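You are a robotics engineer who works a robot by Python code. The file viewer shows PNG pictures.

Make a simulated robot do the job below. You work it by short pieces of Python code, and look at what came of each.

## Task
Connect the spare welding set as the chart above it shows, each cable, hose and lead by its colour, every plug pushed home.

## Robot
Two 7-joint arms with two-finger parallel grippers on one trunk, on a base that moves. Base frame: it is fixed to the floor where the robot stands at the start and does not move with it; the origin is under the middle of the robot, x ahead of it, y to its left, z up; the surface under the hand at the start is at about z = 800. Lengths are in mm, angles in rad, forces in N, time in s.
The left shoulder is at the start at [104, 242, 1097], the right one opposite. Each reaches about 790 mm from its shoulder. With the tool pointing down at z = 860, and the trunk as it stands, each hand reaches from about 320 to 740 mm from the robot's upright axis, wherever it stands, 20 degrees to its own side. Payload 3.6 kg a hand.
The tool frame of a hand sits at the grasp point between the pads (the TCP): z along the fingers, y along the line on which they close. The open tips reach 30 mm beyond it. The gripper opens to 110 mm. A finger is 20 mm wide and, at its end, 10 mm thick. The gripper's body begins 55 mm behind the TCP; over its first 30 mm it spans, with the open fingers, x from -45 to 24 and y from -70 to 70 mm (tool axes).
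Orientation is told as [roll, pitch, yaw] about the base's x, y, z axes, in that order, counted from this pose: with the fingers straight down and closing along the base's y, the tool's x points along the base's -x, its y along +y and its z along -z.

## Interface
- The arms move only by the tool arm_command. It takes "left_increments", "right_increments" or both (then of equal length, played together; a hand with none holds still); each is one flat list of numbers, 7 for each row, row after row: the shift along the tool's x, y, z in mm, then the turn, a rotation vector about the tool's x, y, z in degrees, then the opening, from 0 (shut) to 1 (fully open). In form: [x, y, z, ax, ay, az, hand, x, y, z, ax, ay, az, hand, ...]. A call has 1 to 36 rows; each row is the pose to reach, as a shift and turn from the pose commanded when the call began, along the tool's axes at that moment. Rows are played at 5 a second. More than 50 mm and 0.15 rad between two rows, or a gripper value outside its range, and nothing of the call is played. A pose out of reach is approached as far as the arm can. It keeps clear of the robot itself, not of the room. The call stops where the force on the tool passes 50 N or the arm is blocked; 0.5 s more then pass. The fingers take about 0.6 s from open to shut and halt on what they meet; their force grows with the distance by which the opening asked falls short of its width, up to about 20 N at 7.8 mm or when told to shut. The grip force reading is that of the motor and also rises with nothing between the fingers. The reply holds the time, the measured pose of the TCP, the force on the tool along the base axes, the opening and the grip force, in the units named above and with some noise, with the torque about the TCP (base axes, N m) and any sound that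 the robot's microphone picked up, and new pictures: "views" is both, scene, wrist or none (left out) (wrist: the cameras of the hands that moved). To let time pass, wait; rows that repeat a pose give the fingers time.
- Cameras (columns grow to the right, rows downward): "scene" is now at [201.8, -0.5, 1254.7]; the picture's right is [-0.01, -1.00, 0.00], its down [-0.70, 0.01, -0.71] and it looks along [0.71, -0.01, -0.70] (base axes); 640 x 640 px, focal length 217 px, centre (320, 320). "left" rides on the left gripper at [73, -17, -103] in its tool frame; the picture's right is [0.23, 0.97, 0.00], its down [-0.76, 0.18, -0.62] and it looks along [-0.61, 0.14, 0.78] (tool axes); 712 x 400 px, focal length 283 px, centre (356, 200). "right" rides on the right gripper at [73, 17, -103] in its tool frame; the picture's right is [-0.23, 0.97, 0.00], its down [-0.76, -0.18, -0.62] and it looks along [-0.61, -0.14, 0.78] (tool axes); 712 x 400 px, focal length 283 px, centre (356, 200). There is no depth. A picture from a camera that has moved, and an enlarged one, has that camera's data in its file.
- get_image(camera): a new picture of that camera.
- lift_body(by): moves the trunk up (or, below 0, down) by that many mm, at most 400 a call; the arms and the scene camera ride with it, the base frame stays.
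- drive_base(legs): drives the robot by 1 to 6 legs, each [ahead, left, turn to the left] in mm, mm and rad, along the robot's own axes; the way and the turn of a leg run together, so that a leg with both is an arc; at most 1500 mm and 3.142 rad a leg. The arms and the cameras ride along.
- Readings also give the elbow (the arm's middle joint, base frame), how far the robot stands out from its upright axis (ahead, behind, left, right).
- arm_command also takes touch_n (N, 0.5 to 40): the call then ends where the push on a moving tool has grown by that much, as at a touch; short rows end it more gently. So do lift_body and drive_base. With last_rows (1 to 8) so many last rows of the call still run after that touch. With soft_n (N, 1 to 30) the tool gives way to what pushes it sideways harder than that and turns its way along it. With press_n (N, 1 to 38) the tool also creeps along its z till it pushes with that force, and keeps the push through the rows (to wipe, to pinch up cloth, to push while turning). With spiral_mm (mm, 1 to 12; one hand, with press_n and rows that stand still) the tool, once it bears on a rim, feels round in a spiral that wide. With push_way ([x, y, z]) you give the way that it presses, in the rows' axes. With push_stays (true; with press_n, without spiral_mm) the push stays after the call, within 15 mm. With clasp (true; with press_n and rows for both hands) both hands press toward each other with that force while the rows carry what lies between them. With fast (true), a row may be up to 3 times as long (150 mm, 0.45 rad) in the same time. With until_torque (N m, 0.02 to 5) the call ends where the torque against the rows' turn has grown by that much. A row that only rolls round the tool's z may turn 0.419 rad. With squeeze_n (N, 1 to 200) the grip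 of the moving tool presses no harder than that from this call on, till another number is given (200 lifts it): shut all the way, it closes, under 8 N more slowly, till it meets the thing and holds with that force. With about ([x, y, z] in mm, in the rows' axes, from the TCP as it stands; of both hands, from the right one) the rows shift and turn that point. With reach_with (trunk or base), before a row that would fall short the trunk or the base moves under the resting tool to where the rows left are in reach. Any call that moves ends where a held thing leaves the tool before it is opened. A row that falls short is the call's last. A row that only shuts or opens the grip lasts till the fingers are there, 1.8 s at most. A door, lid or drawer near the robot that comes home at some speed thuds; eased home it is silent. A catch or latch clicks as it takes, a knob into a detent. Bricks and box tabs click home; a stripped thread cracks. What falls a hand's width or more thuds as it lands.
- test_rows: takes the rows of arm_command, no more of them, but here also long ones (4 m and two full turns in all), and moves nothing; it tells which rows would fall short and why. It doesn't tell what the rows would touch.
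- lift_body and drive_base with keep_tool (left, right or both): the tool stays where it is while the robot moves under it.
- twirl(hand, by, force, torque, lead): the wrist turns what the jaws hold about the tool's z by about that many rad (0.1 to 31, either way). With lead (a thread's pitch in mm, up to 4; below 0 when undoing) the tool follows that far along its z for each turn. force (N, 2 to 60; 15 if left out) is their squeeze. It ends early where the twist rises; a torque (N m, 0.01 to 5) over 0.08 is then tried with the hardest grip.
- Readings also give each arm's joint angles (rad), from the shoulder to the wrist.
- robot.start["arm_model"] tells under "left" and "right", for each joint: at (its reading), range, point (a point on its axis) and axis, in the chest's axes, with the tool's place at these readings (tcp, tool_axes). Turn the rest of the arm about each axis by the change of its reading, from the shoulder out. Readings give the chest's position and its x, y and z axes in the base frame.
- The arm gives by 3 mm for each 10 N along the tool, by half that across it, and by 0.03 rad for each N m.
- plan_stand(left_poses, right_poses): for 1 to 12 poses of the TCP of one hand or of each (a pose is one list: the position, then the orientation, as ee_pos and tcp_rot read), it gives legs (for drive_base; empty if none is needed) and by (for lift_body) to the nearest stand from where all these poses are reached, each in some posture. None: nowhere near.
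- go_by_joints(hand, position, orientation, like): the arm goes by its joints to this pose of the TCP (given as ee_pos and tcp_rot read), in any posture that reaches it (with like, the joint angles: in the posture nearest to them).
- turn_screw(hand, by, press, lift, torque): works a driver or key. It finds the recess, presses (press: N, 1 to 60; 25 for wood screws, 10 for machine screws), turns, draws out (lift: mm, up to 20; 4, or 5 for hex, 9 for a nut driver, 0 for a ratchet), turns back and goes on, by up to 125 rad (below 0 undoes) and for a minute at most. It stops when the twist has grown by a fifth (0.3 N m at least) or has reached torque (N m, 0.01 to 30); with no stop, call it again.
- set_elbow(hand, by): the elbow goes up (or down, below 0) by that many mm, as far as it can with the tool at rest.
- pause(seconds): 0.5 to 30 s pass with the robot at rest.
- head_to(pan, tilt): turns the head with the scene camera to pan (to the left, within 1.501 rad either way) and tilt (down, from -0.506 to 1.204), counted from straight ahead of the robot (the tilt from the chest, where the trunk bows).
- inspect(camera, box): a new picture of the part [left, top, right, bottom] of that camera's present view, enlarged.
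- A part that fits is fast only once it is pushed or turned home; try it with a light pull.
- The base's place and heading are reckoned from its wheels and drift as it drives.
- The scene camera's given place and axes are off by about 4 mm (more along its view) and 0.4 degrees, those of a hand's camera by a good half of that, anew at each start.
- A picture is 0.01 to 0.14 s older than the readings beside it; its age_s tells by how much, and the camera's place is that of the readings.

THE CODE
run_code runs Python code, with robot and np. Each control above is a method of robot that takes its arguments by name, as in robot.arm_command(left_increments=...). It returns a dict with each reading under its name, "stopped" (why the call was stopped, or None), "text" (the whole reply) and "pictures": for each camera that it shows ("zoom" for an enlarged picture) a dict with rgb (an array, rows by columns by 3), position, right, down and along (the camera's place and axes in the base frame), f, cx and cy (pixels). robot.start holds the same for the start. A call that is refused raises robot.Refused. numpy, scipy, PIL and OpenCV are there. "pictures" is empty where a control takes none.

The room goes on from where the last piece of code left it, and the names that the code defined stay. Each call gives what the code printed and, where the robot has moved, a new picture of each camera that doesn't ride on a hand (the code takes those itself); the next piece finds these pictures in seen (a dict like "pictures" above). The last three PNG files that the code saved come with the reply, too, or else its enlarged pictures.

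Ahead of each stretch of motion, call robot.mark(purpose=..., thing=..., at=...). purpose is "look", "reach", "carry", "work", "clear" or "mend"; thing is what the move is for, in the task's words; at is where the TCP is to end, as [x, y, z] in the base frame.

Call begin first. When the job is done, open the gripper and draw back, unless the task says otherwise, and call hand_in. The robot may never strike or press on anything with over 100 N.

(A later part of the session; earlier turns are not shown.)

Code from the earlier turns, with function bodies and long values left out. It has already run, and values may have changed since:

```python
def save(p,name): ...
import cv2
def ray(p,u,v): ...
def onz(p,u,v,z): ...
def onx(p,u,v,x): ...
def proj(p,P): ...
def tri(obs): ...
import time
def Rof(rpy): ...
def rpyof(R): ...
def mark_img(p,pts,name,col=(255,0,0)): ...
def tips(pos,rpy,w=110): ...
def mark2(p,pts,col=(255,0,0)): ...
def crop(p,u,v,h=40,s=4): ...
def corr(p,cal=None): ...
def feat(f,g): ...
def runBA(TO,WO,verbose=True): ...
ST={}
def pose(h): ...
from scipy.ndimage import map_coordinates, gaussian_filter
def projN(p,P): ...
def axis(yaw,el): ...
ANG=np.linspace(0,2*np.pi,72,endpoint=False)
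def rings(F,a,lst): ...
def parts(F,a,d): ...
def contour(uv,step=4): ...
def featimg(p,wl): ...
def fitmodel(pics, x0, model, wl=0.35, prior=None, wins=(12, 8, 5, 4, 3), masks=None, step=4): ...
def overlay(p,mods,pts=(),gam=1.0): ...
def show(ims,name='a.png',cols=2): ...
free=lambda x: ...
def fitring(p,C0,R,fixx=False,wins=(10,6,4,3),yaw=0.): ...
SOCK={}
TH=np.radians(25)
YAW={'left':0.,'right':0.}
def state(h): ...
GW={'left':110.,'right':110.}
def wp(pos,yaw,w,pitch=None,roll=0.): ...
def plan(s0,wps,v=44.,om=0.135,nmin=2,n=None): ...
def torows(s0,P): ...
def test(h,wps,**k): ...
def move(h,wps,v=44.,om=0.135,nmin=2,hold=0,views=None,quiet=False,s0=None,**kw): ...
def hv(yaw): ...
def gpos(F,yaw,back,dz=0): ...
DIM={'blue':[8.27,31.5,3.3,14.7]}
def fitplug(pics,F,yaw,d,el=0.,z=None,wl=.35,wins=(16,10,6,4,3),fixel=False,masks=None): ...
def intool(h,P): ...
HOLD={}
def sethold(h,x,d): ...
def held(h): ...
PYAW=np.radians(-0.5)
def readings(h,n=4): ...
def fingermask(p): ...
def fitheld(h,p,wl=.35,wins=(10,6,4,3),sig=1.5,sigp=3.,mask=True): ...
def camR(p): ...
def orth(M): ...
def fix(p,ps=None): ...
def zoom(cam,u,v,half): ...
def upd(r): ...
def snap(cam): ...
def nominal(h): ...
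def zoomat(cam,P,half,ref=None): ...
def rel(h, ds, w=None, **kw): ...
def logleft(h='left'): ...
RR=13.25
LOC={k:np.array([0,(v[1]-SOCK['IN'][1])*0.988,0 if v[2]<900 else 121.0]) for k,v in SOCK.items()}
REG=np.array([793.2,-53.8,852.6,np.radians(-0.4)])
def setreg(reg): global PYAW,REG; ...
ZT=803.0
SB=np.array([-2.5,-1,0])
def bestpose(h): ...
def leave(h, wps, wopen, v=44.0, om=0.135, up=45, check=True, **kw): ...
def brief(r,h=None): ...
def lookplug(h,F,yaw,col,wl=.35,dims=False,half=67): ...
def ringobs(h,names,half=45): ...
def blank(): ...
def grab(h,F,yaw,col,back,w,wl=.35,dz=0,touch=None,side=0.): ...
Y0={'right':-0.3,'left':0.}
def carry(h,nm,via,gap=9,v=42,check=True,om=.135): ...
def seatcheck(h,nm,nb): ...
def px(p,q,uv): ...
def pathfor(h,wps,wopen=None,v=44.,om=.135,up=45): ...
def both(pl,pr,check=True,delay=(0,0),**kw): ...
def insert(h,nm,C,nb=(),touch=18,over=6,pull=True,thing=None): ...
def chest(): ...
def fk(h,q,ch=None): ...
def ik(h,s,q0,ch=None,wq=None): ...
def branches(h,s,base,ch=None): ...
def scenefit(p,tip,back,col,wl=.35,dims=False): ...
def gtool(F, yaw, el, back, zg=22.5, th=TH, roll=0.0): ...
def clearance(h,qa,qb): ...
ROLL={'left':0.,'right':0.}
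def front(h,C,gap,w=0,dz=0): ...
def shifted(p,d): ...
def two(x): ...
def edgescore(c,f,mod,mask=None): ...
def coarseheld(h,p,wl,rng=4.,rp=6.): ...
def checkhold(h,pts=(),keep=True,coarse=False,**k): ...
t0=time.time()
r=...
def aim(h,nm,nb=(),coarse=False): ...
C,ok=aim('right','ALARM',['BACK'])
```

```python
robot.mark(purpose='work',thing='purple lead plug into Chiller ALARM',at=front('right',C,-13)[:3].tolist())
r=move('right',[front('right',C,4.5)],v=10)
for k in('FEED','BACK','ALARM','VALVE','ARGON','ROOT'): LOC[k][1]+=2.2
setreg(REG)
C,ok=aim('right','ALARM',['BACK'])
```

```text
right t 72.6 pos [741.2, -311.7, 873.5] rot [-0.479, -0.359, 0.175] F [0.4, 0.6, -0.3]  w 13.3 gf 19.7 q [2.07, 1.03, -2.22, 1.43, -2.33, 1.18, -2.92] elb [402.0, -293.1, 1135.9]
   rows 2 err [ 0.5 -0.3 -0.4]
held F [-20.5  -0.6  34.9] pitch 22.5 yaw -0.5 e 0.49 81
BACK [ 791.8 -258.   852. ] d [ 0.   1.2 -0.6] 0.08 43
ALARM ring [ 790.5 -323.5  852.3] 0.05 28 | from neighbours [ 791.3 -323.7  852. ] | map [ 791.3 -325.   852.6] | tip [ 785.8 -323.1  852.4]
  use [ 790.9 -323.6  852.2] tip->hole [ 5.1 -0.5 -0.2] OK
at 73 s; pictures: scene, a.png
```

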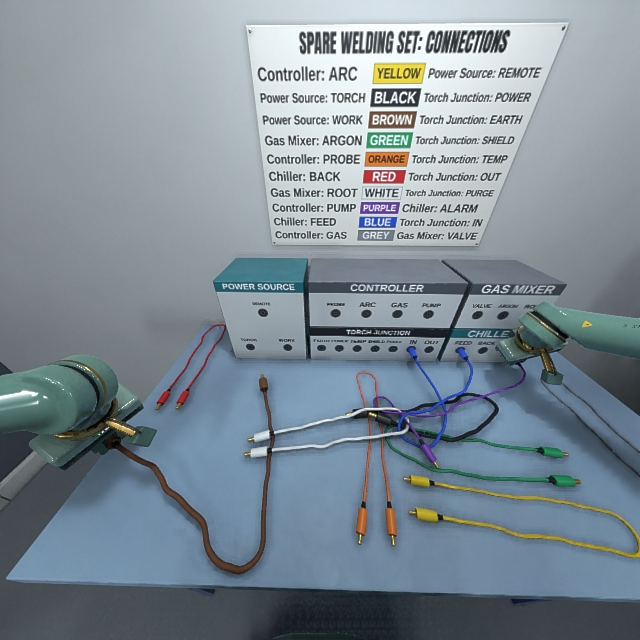

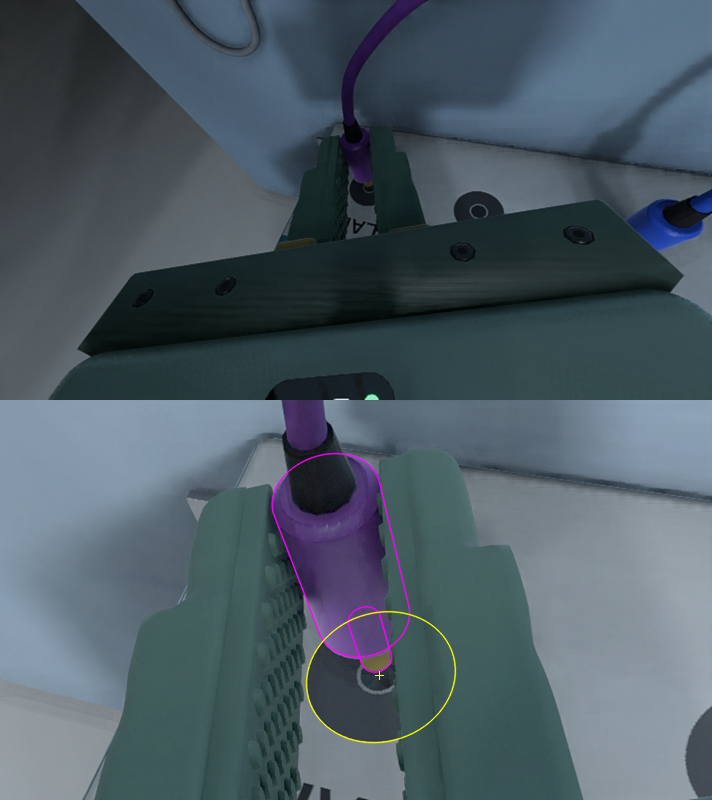

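```python
def seatcheck(h,nm,nb):
    bestpose(h);p,mod=checkhold(h,keep=False)
    o=ringobs(h,nb);good=[v[0]-SOCK[k] for k,v in o.items() if (v[1]<0.25 and v[2]>=50) or (v[1]<.1 and v[2]>=30)]
    if good: print('  face - socket',mod[0]-(SOCK[nm]+np.mean(good,0)))
    show([snap(h)['rgb'],overlay(p,[mod],gam=.6)],cols=1)
def insert(h,nm,C,nb=(),touch=24,over=7,careful=False,thing=None,pullmm=2.2):
    H=HOLD[h];Lp=H['d'][3]
    robot.mark(purpose='work',thing=thing or H['col']+' plug into '+nm,at=front(h,C,-Lp)[:3].tolist())
    def run(gs,t):
        s0=state(h);P=np.array([front(h,C,g) for g in gs]);P[:,5]+=2*np.pi*np.round((s0[5]-P[0,5])/(2*np.pi))
        r=upd(robot.arm_command(**{h+'_increments':torows(s0,P)},touch_n=t));brief(r,h);bestpose(h)
        F,_,_=held(h);gap=(C-F)@hv(PYAW);print('  gap to panel',round(gap,1));return r,gap
    g0=(C-held(h)[0])@hv(PYAW)-Lp
    gs=[g for g in(5,2.5) if g<g0-1]+[-.5,-3.5]
    if careful:
        r,gap=run(gs+[-6],8)
        if r['stopped'] and gap>Lp-3: seatcheck(h,nm,nb);return r
        ds=np.r_[np.arange(3,gap,3.),np.arange(gap,gap+over+.1,2.)]
        r=rel(h,[hv(PYAW)*d for d in ds],touch_n=touch);bestpose(h);gap=(C-held(h)[0])@hv(PYAW);print('  gap to panel',round(gap,1))
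    else: r,gap=run(gs+list(np.arange(-7,-Lp+1.5,-4.))+list(np.arange(-Lp,-Lp-over-.1,-2.3)),touch)
    if ('snap' in r['text'] or 'click' in r['text']) and gap<3.5:
        f=np.array(r[h+'_contact_force'])@hv(PYAW);d=max(0,-f)/2.2+pullmm
        r=rel(h,[-hv(PYAW)*d*k for k in(.5,1,1,1)])
    seatcheck(h,nm,nb)
    return r
r=insert('right','ALARM',C,['BACK'],careful=True,touch=20)
```

```text
right t 73.7 pos [750.8, -311.1, 874.2] rot [-0.487, -0.341, 0.165] F [-3.3, 1.1, 1.6]  w 13.3 gf 19.7 q [2.05, 0.99, -2.22, 1.36, -2.29, 1.18, -2.96] elb [415.4, -279.2, 1135.0]
  gap to panel 8.6
right t 75.3 pos [759.4, -311.9, 874.0] rot [-0.478, -0.328, 0.158] F [-20.9, 3.4, 1.8] None M [0.04, 0.37, -0.15] w 13.4 | None ['heard: snap']
  gap to panel -0.1
right t 76.1 pos [758.4, -313.1, 873.4] rot [-0.49, -0.349, 0.172] F [6.4, -1.9, -1.7] [4.89, -1.99, -1.77] M [-0.04, -0.1, -0.07] w 13.3 | None []
held F [-21.4  -0.6  34.9] pitch 19.1 yaw -0.0 e 0.48 78
BACK [ 790.7 -258.5  852. ] d [-1.1  0.7 -0.6] 0.11 56
  face - socket [ 0.6 -0.2  0.2]
at 76 s; pictures: scene, a.png
```

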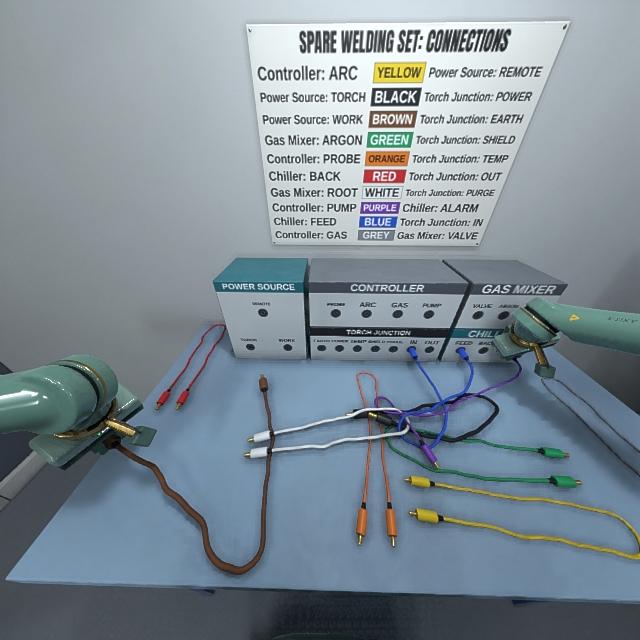

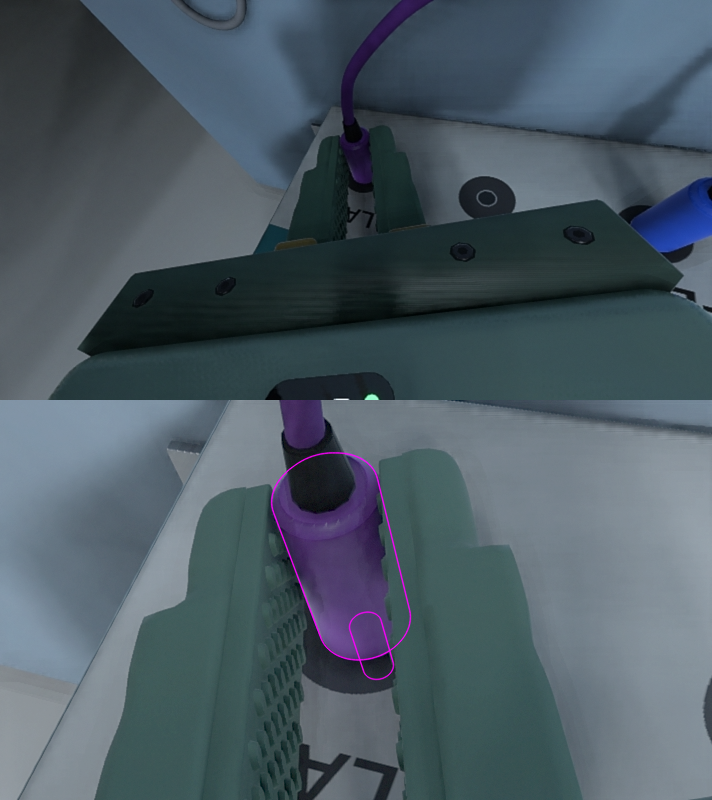

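```python
A1=zoom('scene',400,430,60)
A2=zoom('scene',262,440,53)
A3=zoom('scene',420,430,130)
```

```text
at 76 s; pictures: 287_zoom.png, 288_zoom.png, 289_zoom.png
```

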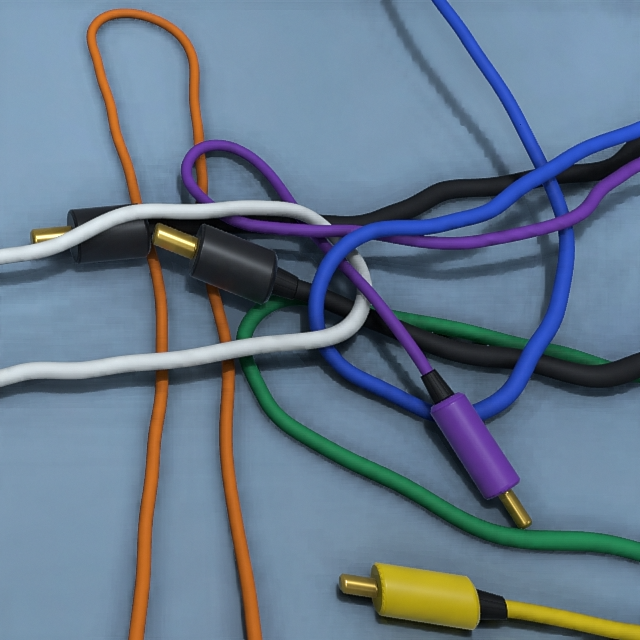

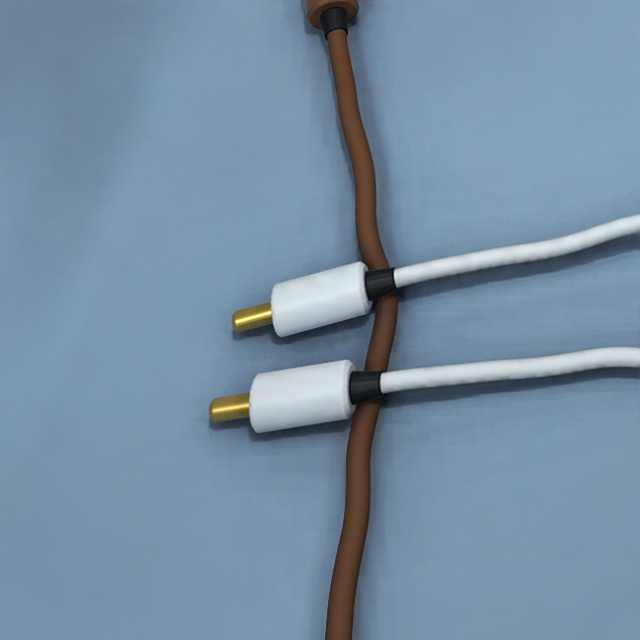

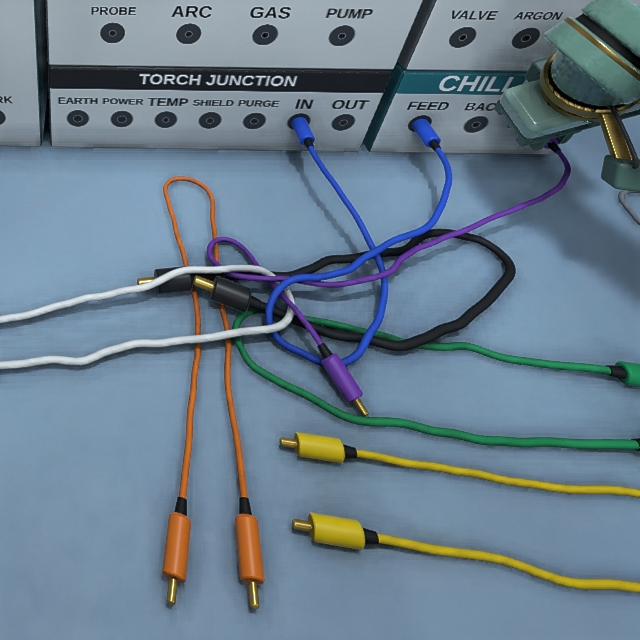

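```python
c=corr(A1)
T=onz(c,526,524,807)+SB;B=onz(c,450,398,818)+SB;a=T-B;print(np.linalg.norm(a));a/=np.linalg.norm(a)
xp=np.r_[T-a*12.9,np.arctan2(a[1],a[0]),np.arcsin(a[2])];print(xp[:3],np.degrees(xp[3:]))
A1s=shifted(A1,SB)
P,R=gtool(xp[:3],xp[3],xp[4]*.6,18)
robot.mark(purpose='reach',thing='second purple lead plug',at=P.tolist())
r=leave('right',[wp([640,-230,950],-.8,30,roll=-.15),np.r_[P+[0,0,48],rpyof(R),30]],27,om=.14)
def findplug(h,x0,col,wl=.35,half=67,lat=8.,fixdims=True,extra=()):
    # coarse search about x0 in the hand camera, then a free fit
    bestpose(h);d=DIM[col];a=axis(*x0[3:5]);p=zoomat(h,x0[:3]-a*10,half);c=corr(p)
    f=gaussian_filter(featimg(p,wl),(1.5,1.5,0));best=None;e1=hv(x0[3]);e2=hv(x0[3]+np.pi/2)
    for dy in np.radians([-6,0,6]):
        for u in np.linspace(-lat,lat,9):
            for v in np.linspace(-lat*.75,lat*.75,11):
                F=x0[:3]+e1*u+e2*v;s=edgescore(c,f,(F,axis(x0[3]+dy,x0[4]),d))
                if best is None or s>best[0]: best=(s,F,x0[3]+dy)
    x,e,n=fitplug([p],best[1],best[2],d,el=x0[4],wl=wl,wins=(10,7,5,4,3));print('plug',x[:3],np.degrees(x[3:]),round(e,2),n)
    show([snap(h)['rgb'],overlay(p,[(x[:3],axis(*x[3:5]),d)],gam=.7)],cols=1)
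    return x,p
if r: x,U2=findplug('right',xp,'purple')
```

```text
42.883571798505436
[515.7 -16.9 810.3] [-157.6  -14.9]
right t 82.5 pos [535.4, -8.1, 886.0] rot [-0.008, -0.283, -2.751] F [0.0, 0.2, -0.2]  w 29.8 gf 0.2 q [1.69, 0.83, -1.57, 2.03, -2.19, 2.14, 0.09] elb [457.4, -250.1, 1080.9]
   rows 24 err [-2.6 -0.4  3.3]
plug [515.3 -15.5 811.1] [-155.3  -15.9] 0.42 93
at 82 s; pictures: scene, a.png
```

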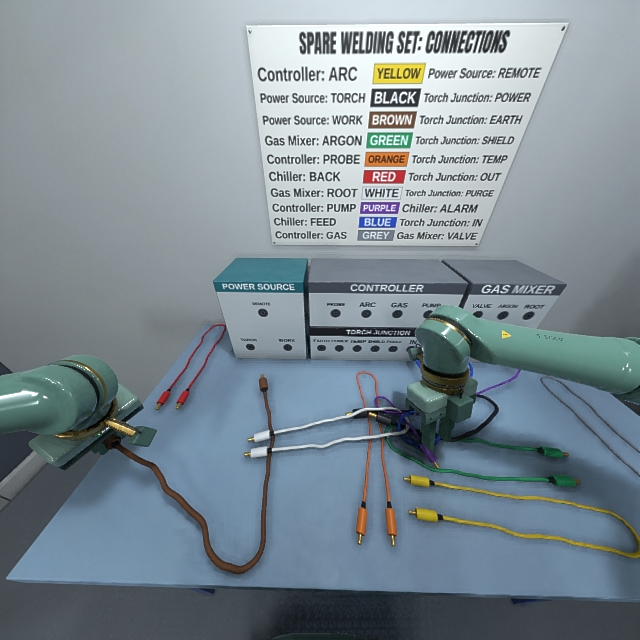

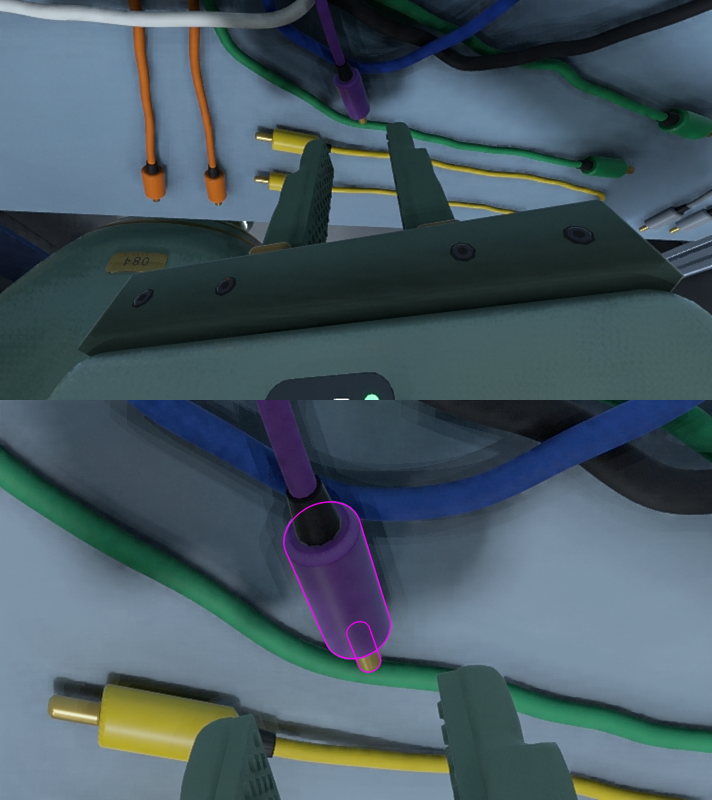

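```python
def lowest(P,R): return min((P+R@np.array([x,y,27.2]))[2] for x in(-10,10) for y in(-15,15))
def grab2(h,x,col,back=18,w=34,zg=21.5,wl=.35,roll=0.,side=0.,th=TH,touch=None,el=None,clear=1.0):
    s0=state(h);el=x[4] if el is None else el
    P,R=gtool(x[:3],x[3],x[4],back,zg,th+el-x[4],roll)
    P=P+R[:,1]*side
    lift=max(0,ZT+clear-lowest(P,R));P=P+[0,0,lift]
    e=rpyof(R);e[2]+=2*np.pi*np.round((s0[5]-e[2])/(2*np.pi));print('TCP',P,'lifted',round(lift,1))
    t=np.r_[P,e,w];a=t.copy();a[2]+=14
    Pl=plan(s0,[a,t],v=22,om=.1)
    if touch:
        r=upd(robot.arm_command(**{h+'_increments':torows(s0,Pl)},touch_n=touch));brief(r,h);GW[h]=w;YAW[h]=e[2]
        if r['stopped']: show([snap(h)['rgb']]);return None
        r=rel(h,[[0,0,0]],w=0)
    else:
        c=t.copy();c[6]=0
        r=upd(robot.arm_command(**{h+'_increments':torows(s0,np.vstack([Pl,c]))}));brief(r,h)
    GW[h]=0;YAW[h]=e[2];bestpose(h)
    Ft=R.T@(x[:3]-P);Ft[1]=Y0[h]
    HOLD[h]=dict(F=Ft,a=R.T@axis(x[3],x[4]),d=DIM[col],wl=wl,col=col);print('expected',Ft)
    return checkhold(h,coarse=True,sig=1.5,sigp=4)
res=grab2('right',x,'purple',back=17.5,w=30,zg=21)
```

```text
TCP [533.6  -7.  836.6] lifted 0
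right t 84.1 pos [533.4, -7.8, 836.2] rot [0.002, -0.162, -2.711] F [-0.3, -0.2, 1.3]  w 13.5 gf 19.5 q [1.57, 0.87, -1.57, 2.1, -2.31, 1.96, 0.17] elb [442.1, -253.2, 1053.2]
expected [-15.9  -0.3  28.4]
coarse [-16.9  -0.3  30.4] 25.0
held F [-16.6  -0.4  29.7] pitch 23.8 yaw -0.3 e 0.41 92
at 84 s; pictures: scene, a.png
```

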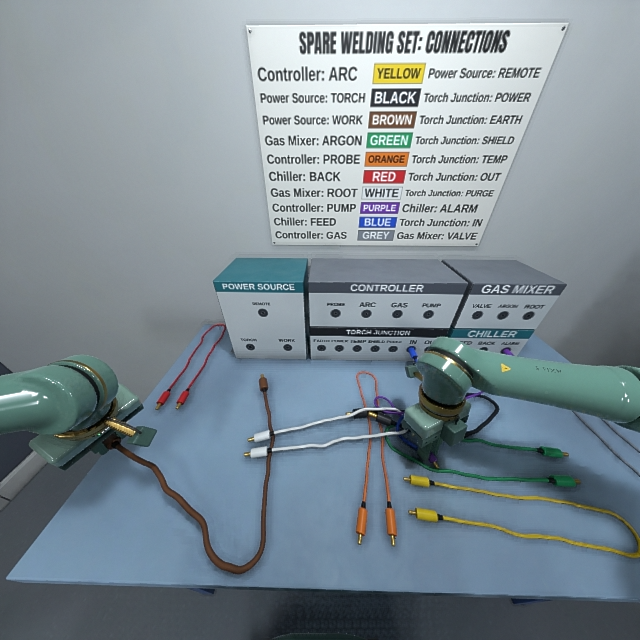

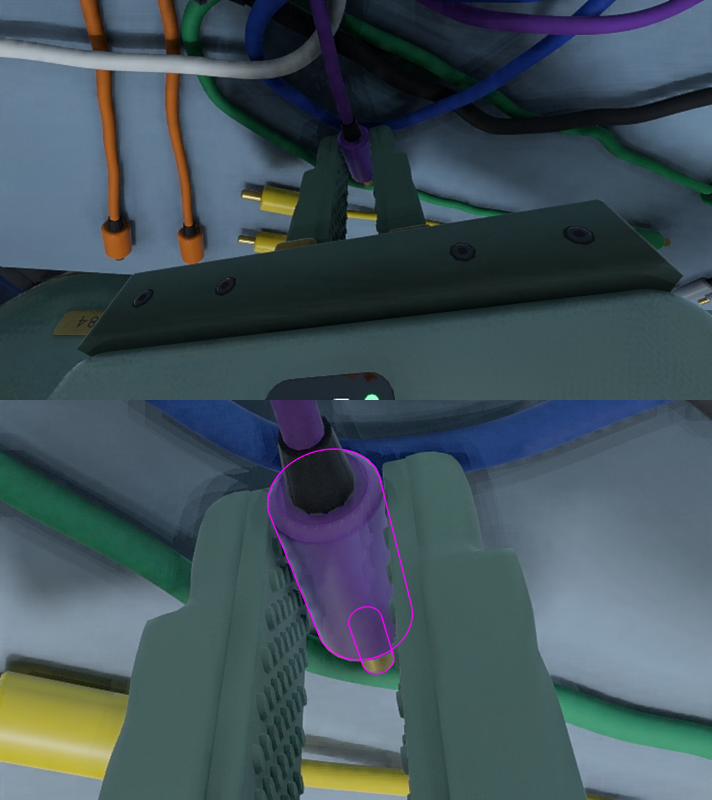

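```python
ROLL['right']=0.
robot.mark(purpose='carry',thing='second purple lead plug to Controller PUMP',at=front('right',SOCK['PUMP'],9)[:3].tolist())
r=move('right',[wp([520,-35,875],-2.55,0,pitch=.2),wp([505,-170,920],-1.9,0,pitch=.35),wp([535,-300,965],-1.25,0)],v=34)
A3=zoom('scene',420,430,110)
```

```text
right t 87.1 pos [535.1, -300.6, 963.9] rot [-0.001, -0.434, -1.246] F [1.2, -0.1, 0.3]  w 13.5 gf 20.1 q [2.3, 1.59, -1.96, 2.12, -2.72, 2.19, -2.18] elb [252.2, -351.4, 1106.6]
   rows 13 err [ 0.1 -0.6 -1.1]
at 87 s; pictures: scene, 302_zoom.png
```

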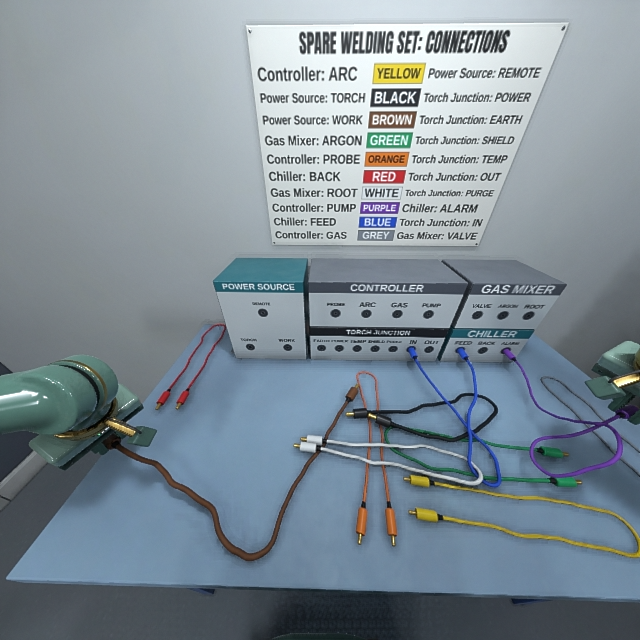

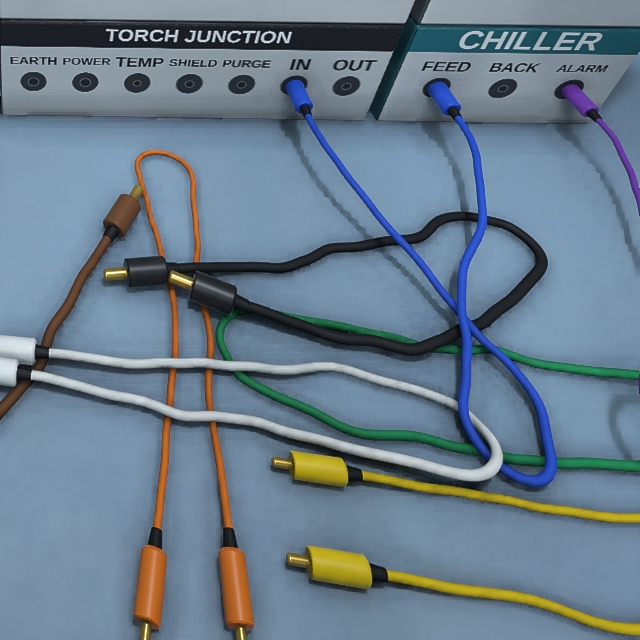

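```python
r=carry('right','PUMP',[wp([630,-190,1020],-.6,0)],v=40)
if r: C,ok=aim('right','PUMP',['GAS','ARC','VALVE'])
```

```text
right t 90.0 pos [743.8, -67.8, 993.6] rot [-0.002, -0.419, -0.01] F [0.4, -0.6, -0.6]  w 13.5 gf 19.9 q [2.09, 0.85, -1.79, 1.66, -2.13, 1.51, -2.73] elb [442.0, -251.0, 1165.1]
   rows 12 err [-0.2  1.4 -0.5]
held F [-16.6  -0.4  30. ] pitch 23.9 yaw -0.5 e 0.47 91
GAS [794.2  11.8 973.6] d [ 0.5  1.4 -0. ] 0.08 72
ARC [795.   92.8 973.6] d [ 0.8  2.3 -0. ] 0.12 72
VALVE [ 792.3 -196.1  973.3] d [ 0.1 -2.4 -0.3] 0.08 72
PUMP ring [792.7 -69.  973.9] 0.06 29 | from neighbours [793.6 -68.5 973.6] | map [793.1 -69.9 973.6] | tip [784.7 -68.3 973.2]
  use [793.2 -68.8 973.7] tip->hole [ 8.5 -0.5  0.5] OK
at 90 s; pictures: scene, a.png
```

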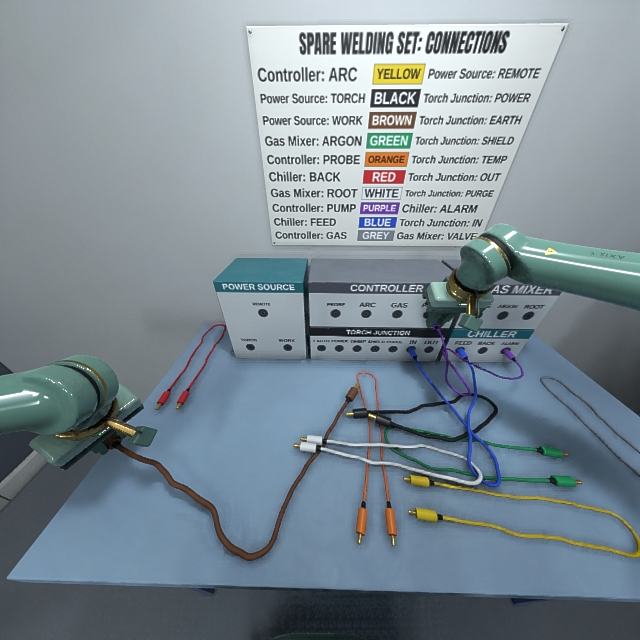

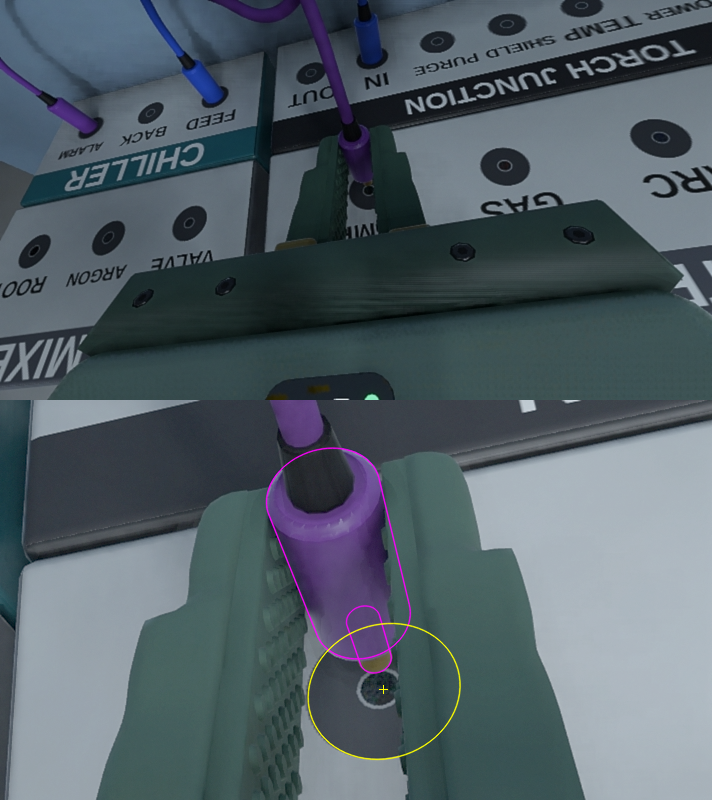

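```python
r=insert('right','PUMP',C,['GAS','VALVE'],touch=20,over=6)
A1=zoom('scene',330,425,53);A3=zoom('scene',440,400,110)
show([A1['rgb'],A3['rgb']],'b.png')
```

```text
right t 92.2 pos [764.8, -69.6, 994.7] rot [-0.004, -0.405, -0.006] F [-17.0, -3.1, 0.5]  w 13.5 gf 19.6 q [2.08, 0.79, -1.79, 1.53, -2.09, 1.5, -2.8] elb [457.0, -237.4, 1163.8]
  STOP: None ['heard: snap']
  gap to panel 1.3
right t 93.0 pos [764.4, -69.7, 994.2] rot [-0.001, -0.424, -0.007] F [3.8, -2.2, -0.1] [4.08, -2.32, 0.48] M [-0.06, -0.11, -0.05] w 13.5 | None []
held F [-17.2  -0.5  30.6] pitch 23.0 yaw -0.2 e 0.38 83
GAS [793.6  11.1 973.1] d [-0.1  0.7 -0.5] 0.07 72
VALVE [ 792.1 -196.9  972.9] d [-0.1 -3.2 -0.7] 0.1 72
  face - socket [-0.5  1.3  0.6]
at 93 s; pictures: scene, a.png, b.png
```

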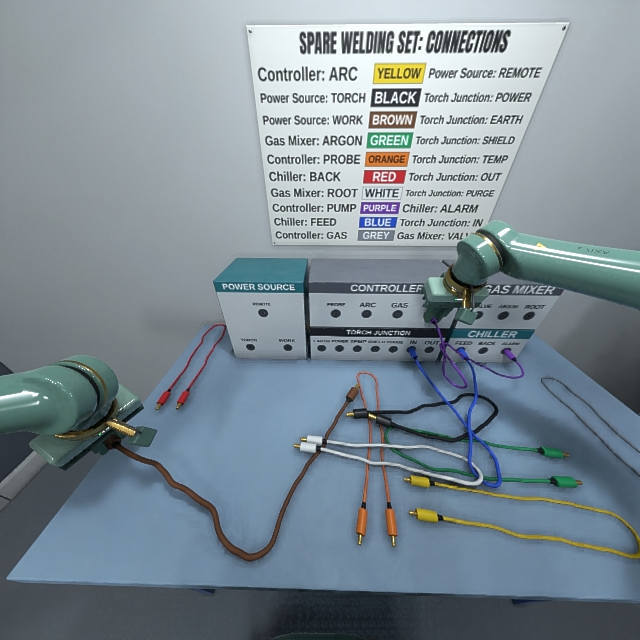

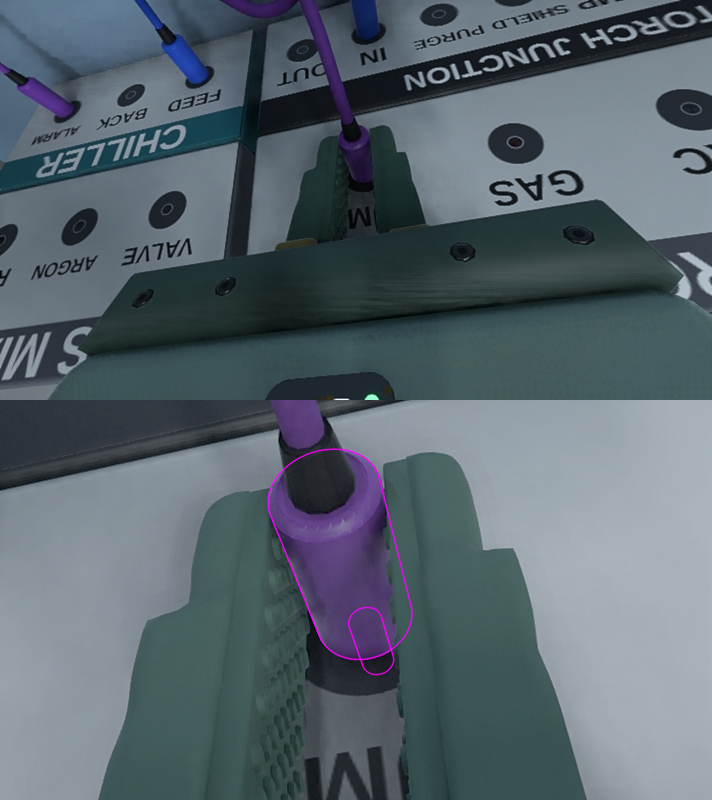

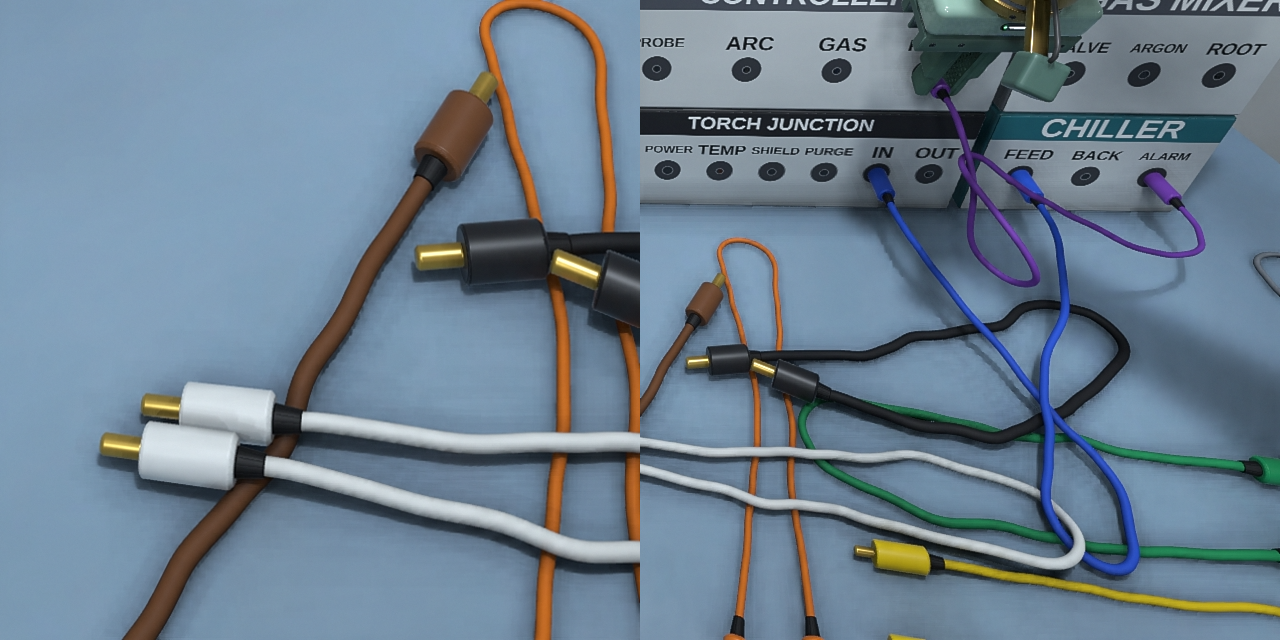

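```python
Fw1,yw1,d1,m1=scenefit(A1,(102,445),(238,460),'white',dims=[9.5,31.5,3.8,15],wl=.8)
Fw2,yw2,d2,m2=scenefit(A1,(143,405),(273,418),'white',dims=[9.5,31.5,3.8,15],wl=.8)
show([overlay(A1,[m1,m2])[300:]])
qc=np.array(ST['right_joint angles'])
for ret in([640,-50,1060],[580,-20,1080],[560,40,1080],[540,60,1050]):
    qa,e=ik('right',wp(ret,0,30),qc)
    for end,yw in(([535,250,960],1.5),([535,250,900],1.5)):
        qb,e2=ik('right',wp(end,yw,30),[2.0,0.2,-1.97,1.8,1.85,-0.9,0.1])
        print(ret,end,np.round(qa,2).tolist(),np.round(qb,2).tolist(),round(e+e2,1),clearance('right',qa,qb))
```

```text
dims [8.46, 31.73, 3.4, 14.48]
white F [538.4 248.  811.5] yaw 83.2 e 0.08 80
dims [8.7, 31.53, 4.23, 14.38]
white F [551.4 235.2 811.7] yaw 86.2 e 0.32 62
[640, -50, 1060] [535, 250, 960] [2.25, 1.02, -1.68, 2.06, -2.17, 1.79, -2.64] [2.16, 0.33, -1.85, 2.02, 2.02, -1.0, 0.41] 0.0 (140, 933, 462)
[640, -50, 1060] [535, 250, 900] [2.25, 1.02, -1.68, 2.06, -2.17, 1.79, -2.64] [2.06, 0.3, -1.95, 2.02, 1.82, -0.89, 0.45] 0.0 (127, 873, 462)
[580, -20, 1080] [535, 250, 960] [2.32, 1.01, -1.61, 2.25, -2.13, 1.91, -2.51] [2.16, 0.33, -1.85, 2.02, 2.02, -1.0, 0.41] 0.0 (159, 933, 415)
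[580, -20, 1080] [535, 250, 900] [2.32, 1.01, -1.61, 2.25, -2.13, 1.91, -2.51] [2.06, 0.3, -1.95, 2.02, 1.82, -0.89, 0.45] 0.0 (149, 873, 419)
[560, 40, 1080] [535, 250, 960] [2.34, 0.82, -1.59, 2.28, -2.1, 1.91, -2.29] [2.16, 0.33, -1.85, 2.02, 2.02, -1.0, 0.41] 0.0 (164, 933, 385)
[560, 40, 1080] [535, 250, 900] [2.34, 0.82, -1.59, 2.28, -2.1, 1.91, -2.29] [2.06, 0.3, -1.95, 2.02, 1.82, -0.89, 0.45] 0.0 (164, 873, 390)
[540, 60, 1050] [535, 250, 960] [2.3, 0.76, -1.61, 2.37, -2.13, 1.87, -2.12] [2.16, 0.33, -1.85, 2.02, 2.02, -1.0, 0.41] 0.0 (169, 933, 364)
[540, 60, 1050] [535, 250, 900] [2.3, 0.76, -1.61, 2.37, -2.13, 1.87, -2.12] [2.06, 0.3, -1.95, 2.02, 1.82, -0.89, 0.45] 0.0 (171, 873, 366)
at 93 s; pictures: a.png
```

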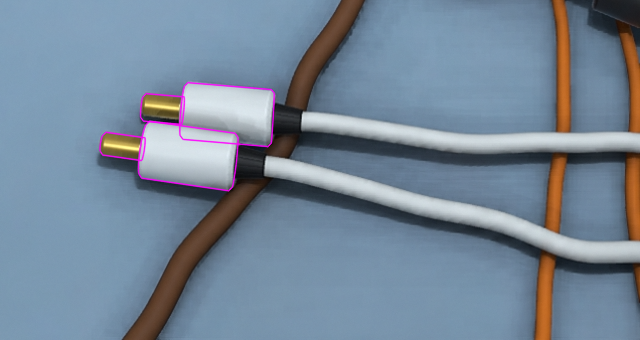

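```python
DIM['white']=[8.5,31.7,3.38,14.7]
robot.mark(purpose='clear',thing='purple lead plug',at=[650,-45,1060])
r=leave('right',[wp([650,-45,1060],0,30)],27)
robot.mark(purpose='reach',thing='white hose plug',at=[533,220,834])
e=[0,-TH,np.radians(84)]
qb,_=ik('right',wp([535,240,915],e[2],30),[2.06,0.3,-1.95,2.02,1.85,-0.9,0.45])
r=upd(robot.go_by_joints(hand='right',position=[535,240,915],orientation=[float(v) for v in e],like=[float(v) for v in qb]));brief(r,'right');YAW['right']=e[2]
bestpose('right')
U2=zoomat('right',[543,230,813],60)
show([snap('right')['rgb'],U2['rgb']],cols=1)
```

```text
right t 95.8 pos [648.5, -45.5, 1061.0] rot [0.0, -0.433, 0.0] F [0.8, 0.9, 0.3]  w 29.7 gf 0.1 q [2.31, 0.98, -1.76, 2.02, -2.12, 1.74, -2.63] elb [398.6, -277.8, 1197.2]
   rows 6 err [-1.5 -0.5  1. ]
right t 100.8 pos [535.1, 239.9, 914.3] rot [-0.001, -0.438, 1.463] F [-0.1, 0.0, -0.5]  w 29.7 gf 0.1 q [2.09, 0.34, -1.93, 2.05, 1.84, -0.92, 0.49] elb [516.2, -113.0, 1184.0]
at 101 s; pictures: scene, a.png
```

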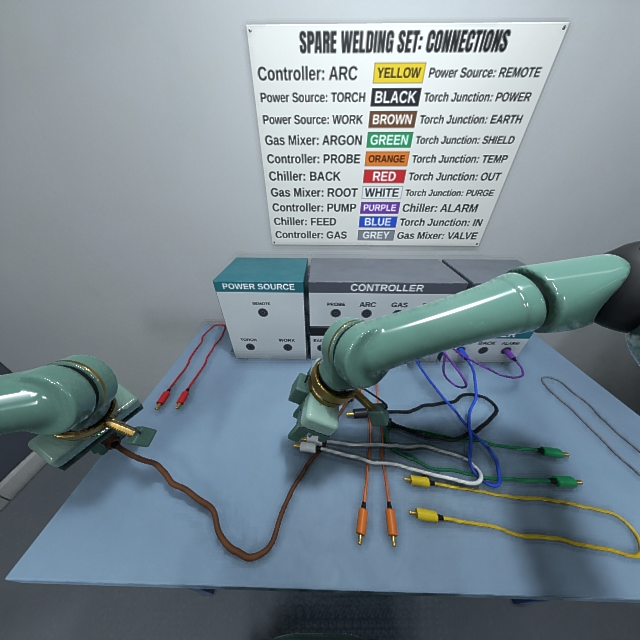

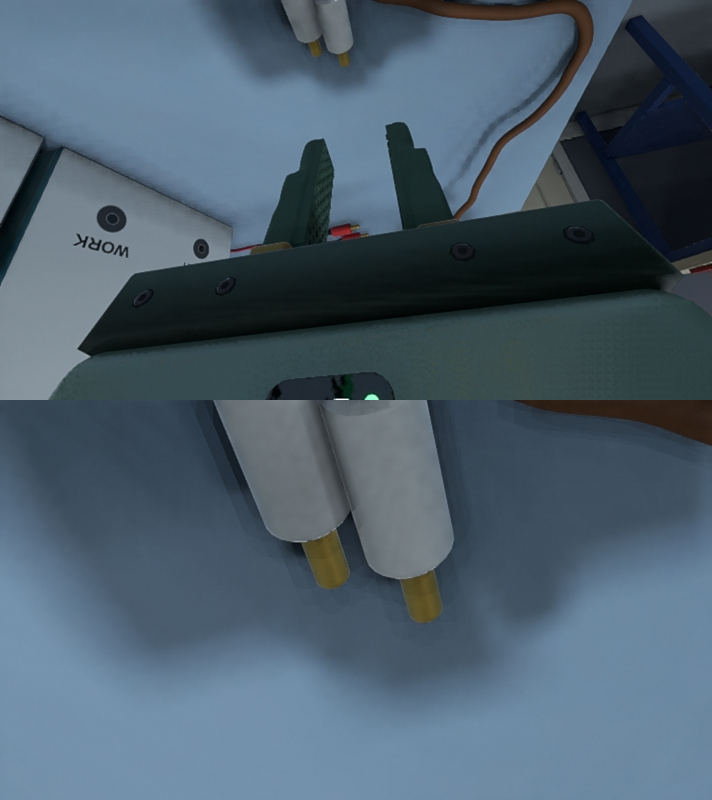

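```python
A1s=shifted(A1,SB);mods=[];PW=[]
for t1,f1,t2,f2 in[((102,445),(143,449),(425,214),(412,160)),((143,405),(183,409),(333,180),(311,122))]:
    T=tri([(corr(A1s),*t1),(corr(U2),*t2)]);B=tri([(corr(A1s),*f1),(corr(U2),*f2)]);print(T,B)
    x,e,n=fitplug([U2],T[0]-hv(1.47)*14.7,1.47,DIM['white'],el=0,wl=.8,wins=(16,10,6,4,3));print(x[:3],np.degrees(x[3:]),round(e,2),n)
    x2,e,n=fitplug([A1s],x[:3],x[3],DIM['white'],el=x[4],wl=.8,z=x[2],wins=(10,6,4,3));print('   scene',x2[:3],np.degrees(x2[3:]),round(e,2),n)
    PW.append(x);mods.append((x[:3],axis(*x[3:5]),DIM['white']))
show([overlay(U2,mods),overlay(A1s,mods)[300:]],cols=1)
```

```text
(array([541.4, 262.7, 808.8]), [array([-0.7, -2.1]), array([ 2. , -2.8])]) (array([538.9, 248.2, 812. ]), [array([-1. , -2.7]), array([ 2.6, -4. ])])
[538.9 245.5 813.6] [82.3 -3.4] 0.08 123
   scene [537.4 247.7 813.6] [82.6 -1.3] 0.18 79
(array([556. , 249.9, 807. ]), [array([-0.6, -2.2]), array([ 2.2, -3.1])]) (array([553.7, 235.6, 810. ]), [array([-1.1, -3.2]), array([ 3.3, -5.1])])
[554.9 236.1 807.4] [83.1 -3.8] 0.27 109
   scene [554.2 235.3 807.4] [83.2 -3.3] 0.13 68
at 101 s; pictures: a.png
```

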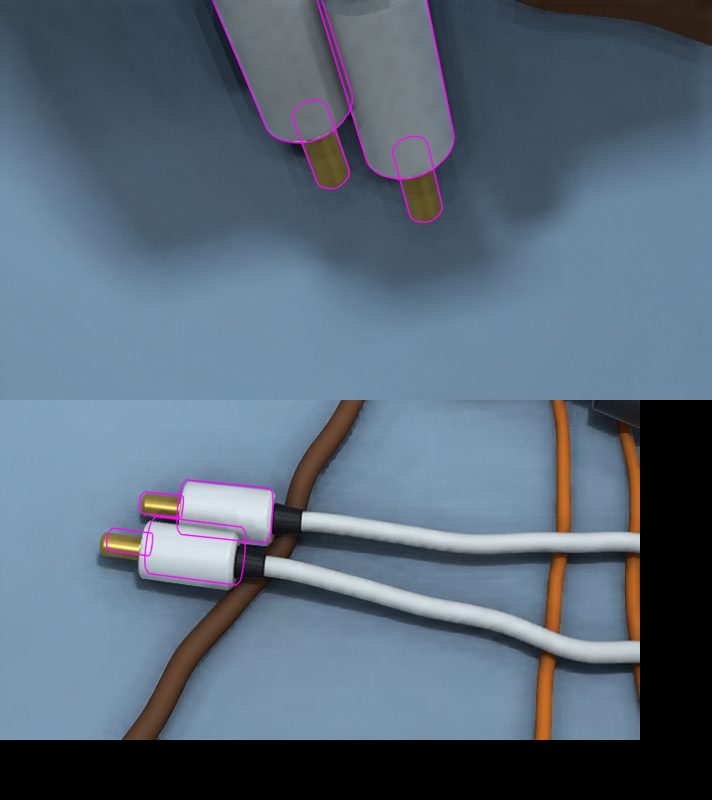

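```python
Fn=np.array([538.7,247,812]);yn=np.radians(82.5);side=hv(yn+np.pi/2)*5.0
r=move('right',[wp(gpos(Fn,yn,-21,25)+side,yn,30),wp(gpos(Fn,yn,-22,0.8)+side,yn,30)],v=28)
bestpose('right')
s0=state('right')
Pl=np.array([wp(gpos(Fn,yn,b,0.6)+side,yn,30) for b in(-17,-11,-5,1,7,13,18)])
r=upd(robot.arm_command(right_increments=torows(s0,Pl),touch_n=6));brief(r,'right')
x,U2=findplug('right',np.r_[Fn,yn,-.08],'white',wl=.8,half=60)
print(intool('right',x[:3]))
```

```text
right t 102.1 pos [534.5, 258.8, 834.2] rot [0.002, -0.434, 1.442] F [0.8, 0.6, -0.9]  w 29.7 gf 0.0 q [1.91, 0.24, -2.01, 1.96, 1.57, -0.85, 0.59] elb [533.4, -86.0, 1129.0]
   rows 5 err [-0.8 -0.9  1.4]
right t 104.2 pos [531.7, 220.8, 831.5] rot [0.004, -0.435, 1.443] F [-0.2, 2.1, 0.9]  w 29.7 gf 0.1 q [1.92, 0.36, -2.04, 2.06, 1.53, -0.84, 0.57] elb [523.2, -121.2, 1129.2]
plug [536.1 227.3 819. ] [75.4 -8.1] 0.12 45
[-1.  -4.2 14.3]
at 104 s; pictures: scene, a.png
```

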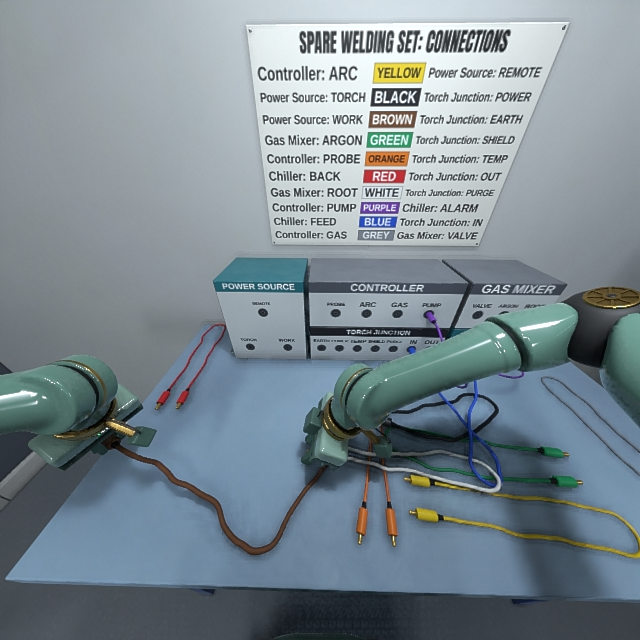

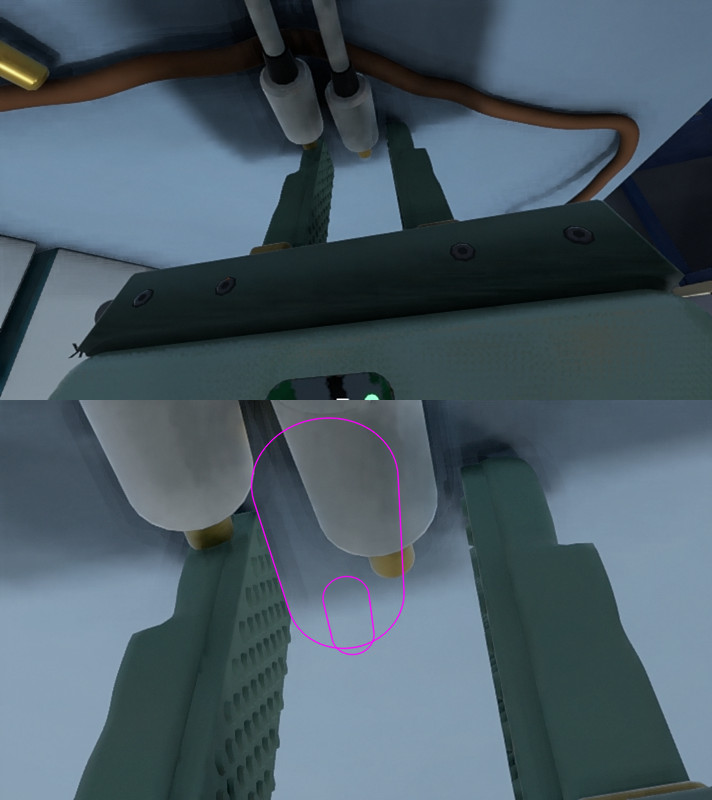

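```python
U2=zoomat('right',[537,208,813],65);U0=snap('right');c=corr(U0);mods=[];PW=[]
for tip,back in[((367,155),(347,87)),((313,148),(284,75))]:
    T=onz(c,*tip,811);B=onz(c,*back,814);a=T-B;print(np.linalg.norm(a));a/=np.linalg.norm(a)
    x,e,n=fitplug([U2],B+a*31.7,np.arctan2(a[1],a[0]),DIM['white'],el=-.05,wl=.8,wins=(16,10,6,4,3));print(x[:3],np.degrees(x[3:]),round(e,2),n,intool('right',x[:3]))
    PW.append(x);mods.append((x[:3],axis(*x[3:5]),DIM['white']))
show([overlay(U2,mods,gam=.8)],cols=1)
P,R=pose('right');print('corner',P+R@[10,-15,27],P+R@[10,15,27])
```

```text
47.5680470122301
[527.6 219.  811.6] [81.4 -4.8] 0.1 144 [10.5  3.2 17.1]
44.48791040684738
[548.1 202.5 811.5] [73.3 -8.8] 0.13 147 [ 23.  -19.3  11.4]
corner [546.2 221.3 802.8] [516.4 225.1 802.9]
at 104 s; pictures: a.png
```

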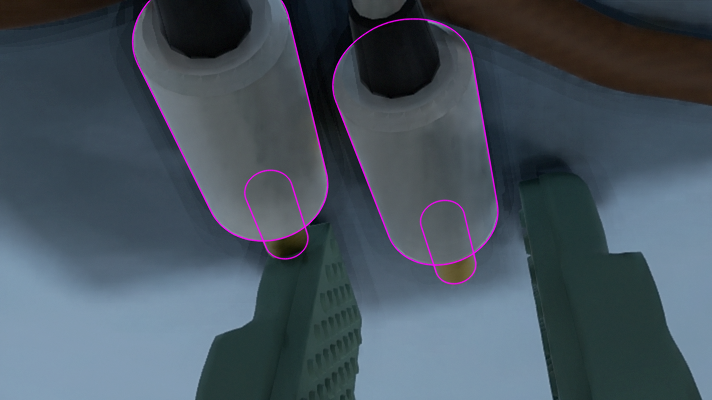

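```python
robot.mark(purpose='mend',thing='white hose plug, to part it from its twin',at=[505,200,832])
xn=PW[0];f=hv(xn[3]);l=hv(xn[3]+np.pi/2);up=np.array([0,0,1.2])
a=f*2.5+l*3+up
r=rel('right',[a,a,a+l*6+f*2,a+l*15+f*5,a+l*23+f*7,a+l*23+f*7,a+l*23+f*7],w=[30,0,0,0,0,0,30])
bestpose('right')
x,U2=findplug('right',np.r_[xn[:3]+l*23+f*7,xn[3],xn[4]],'white',wl=.8,half=70)
print(intool('right',x[:3]))
```

```text
right t 106.2 pos [506.0, 233.2, 833.5] rot [0.001, -0.434, 1.443] F [0.6, 0.7, 0.7] [0.24, 0.85, 0.67] M [0.0, -0.01, 0.01] w 29.6 | None []
plug [515.1 229.9 813. ] [78. -4.] 0.15 134
[11.6 -9.2 16.7]
at 106 s; pictures: scene, a.png
```

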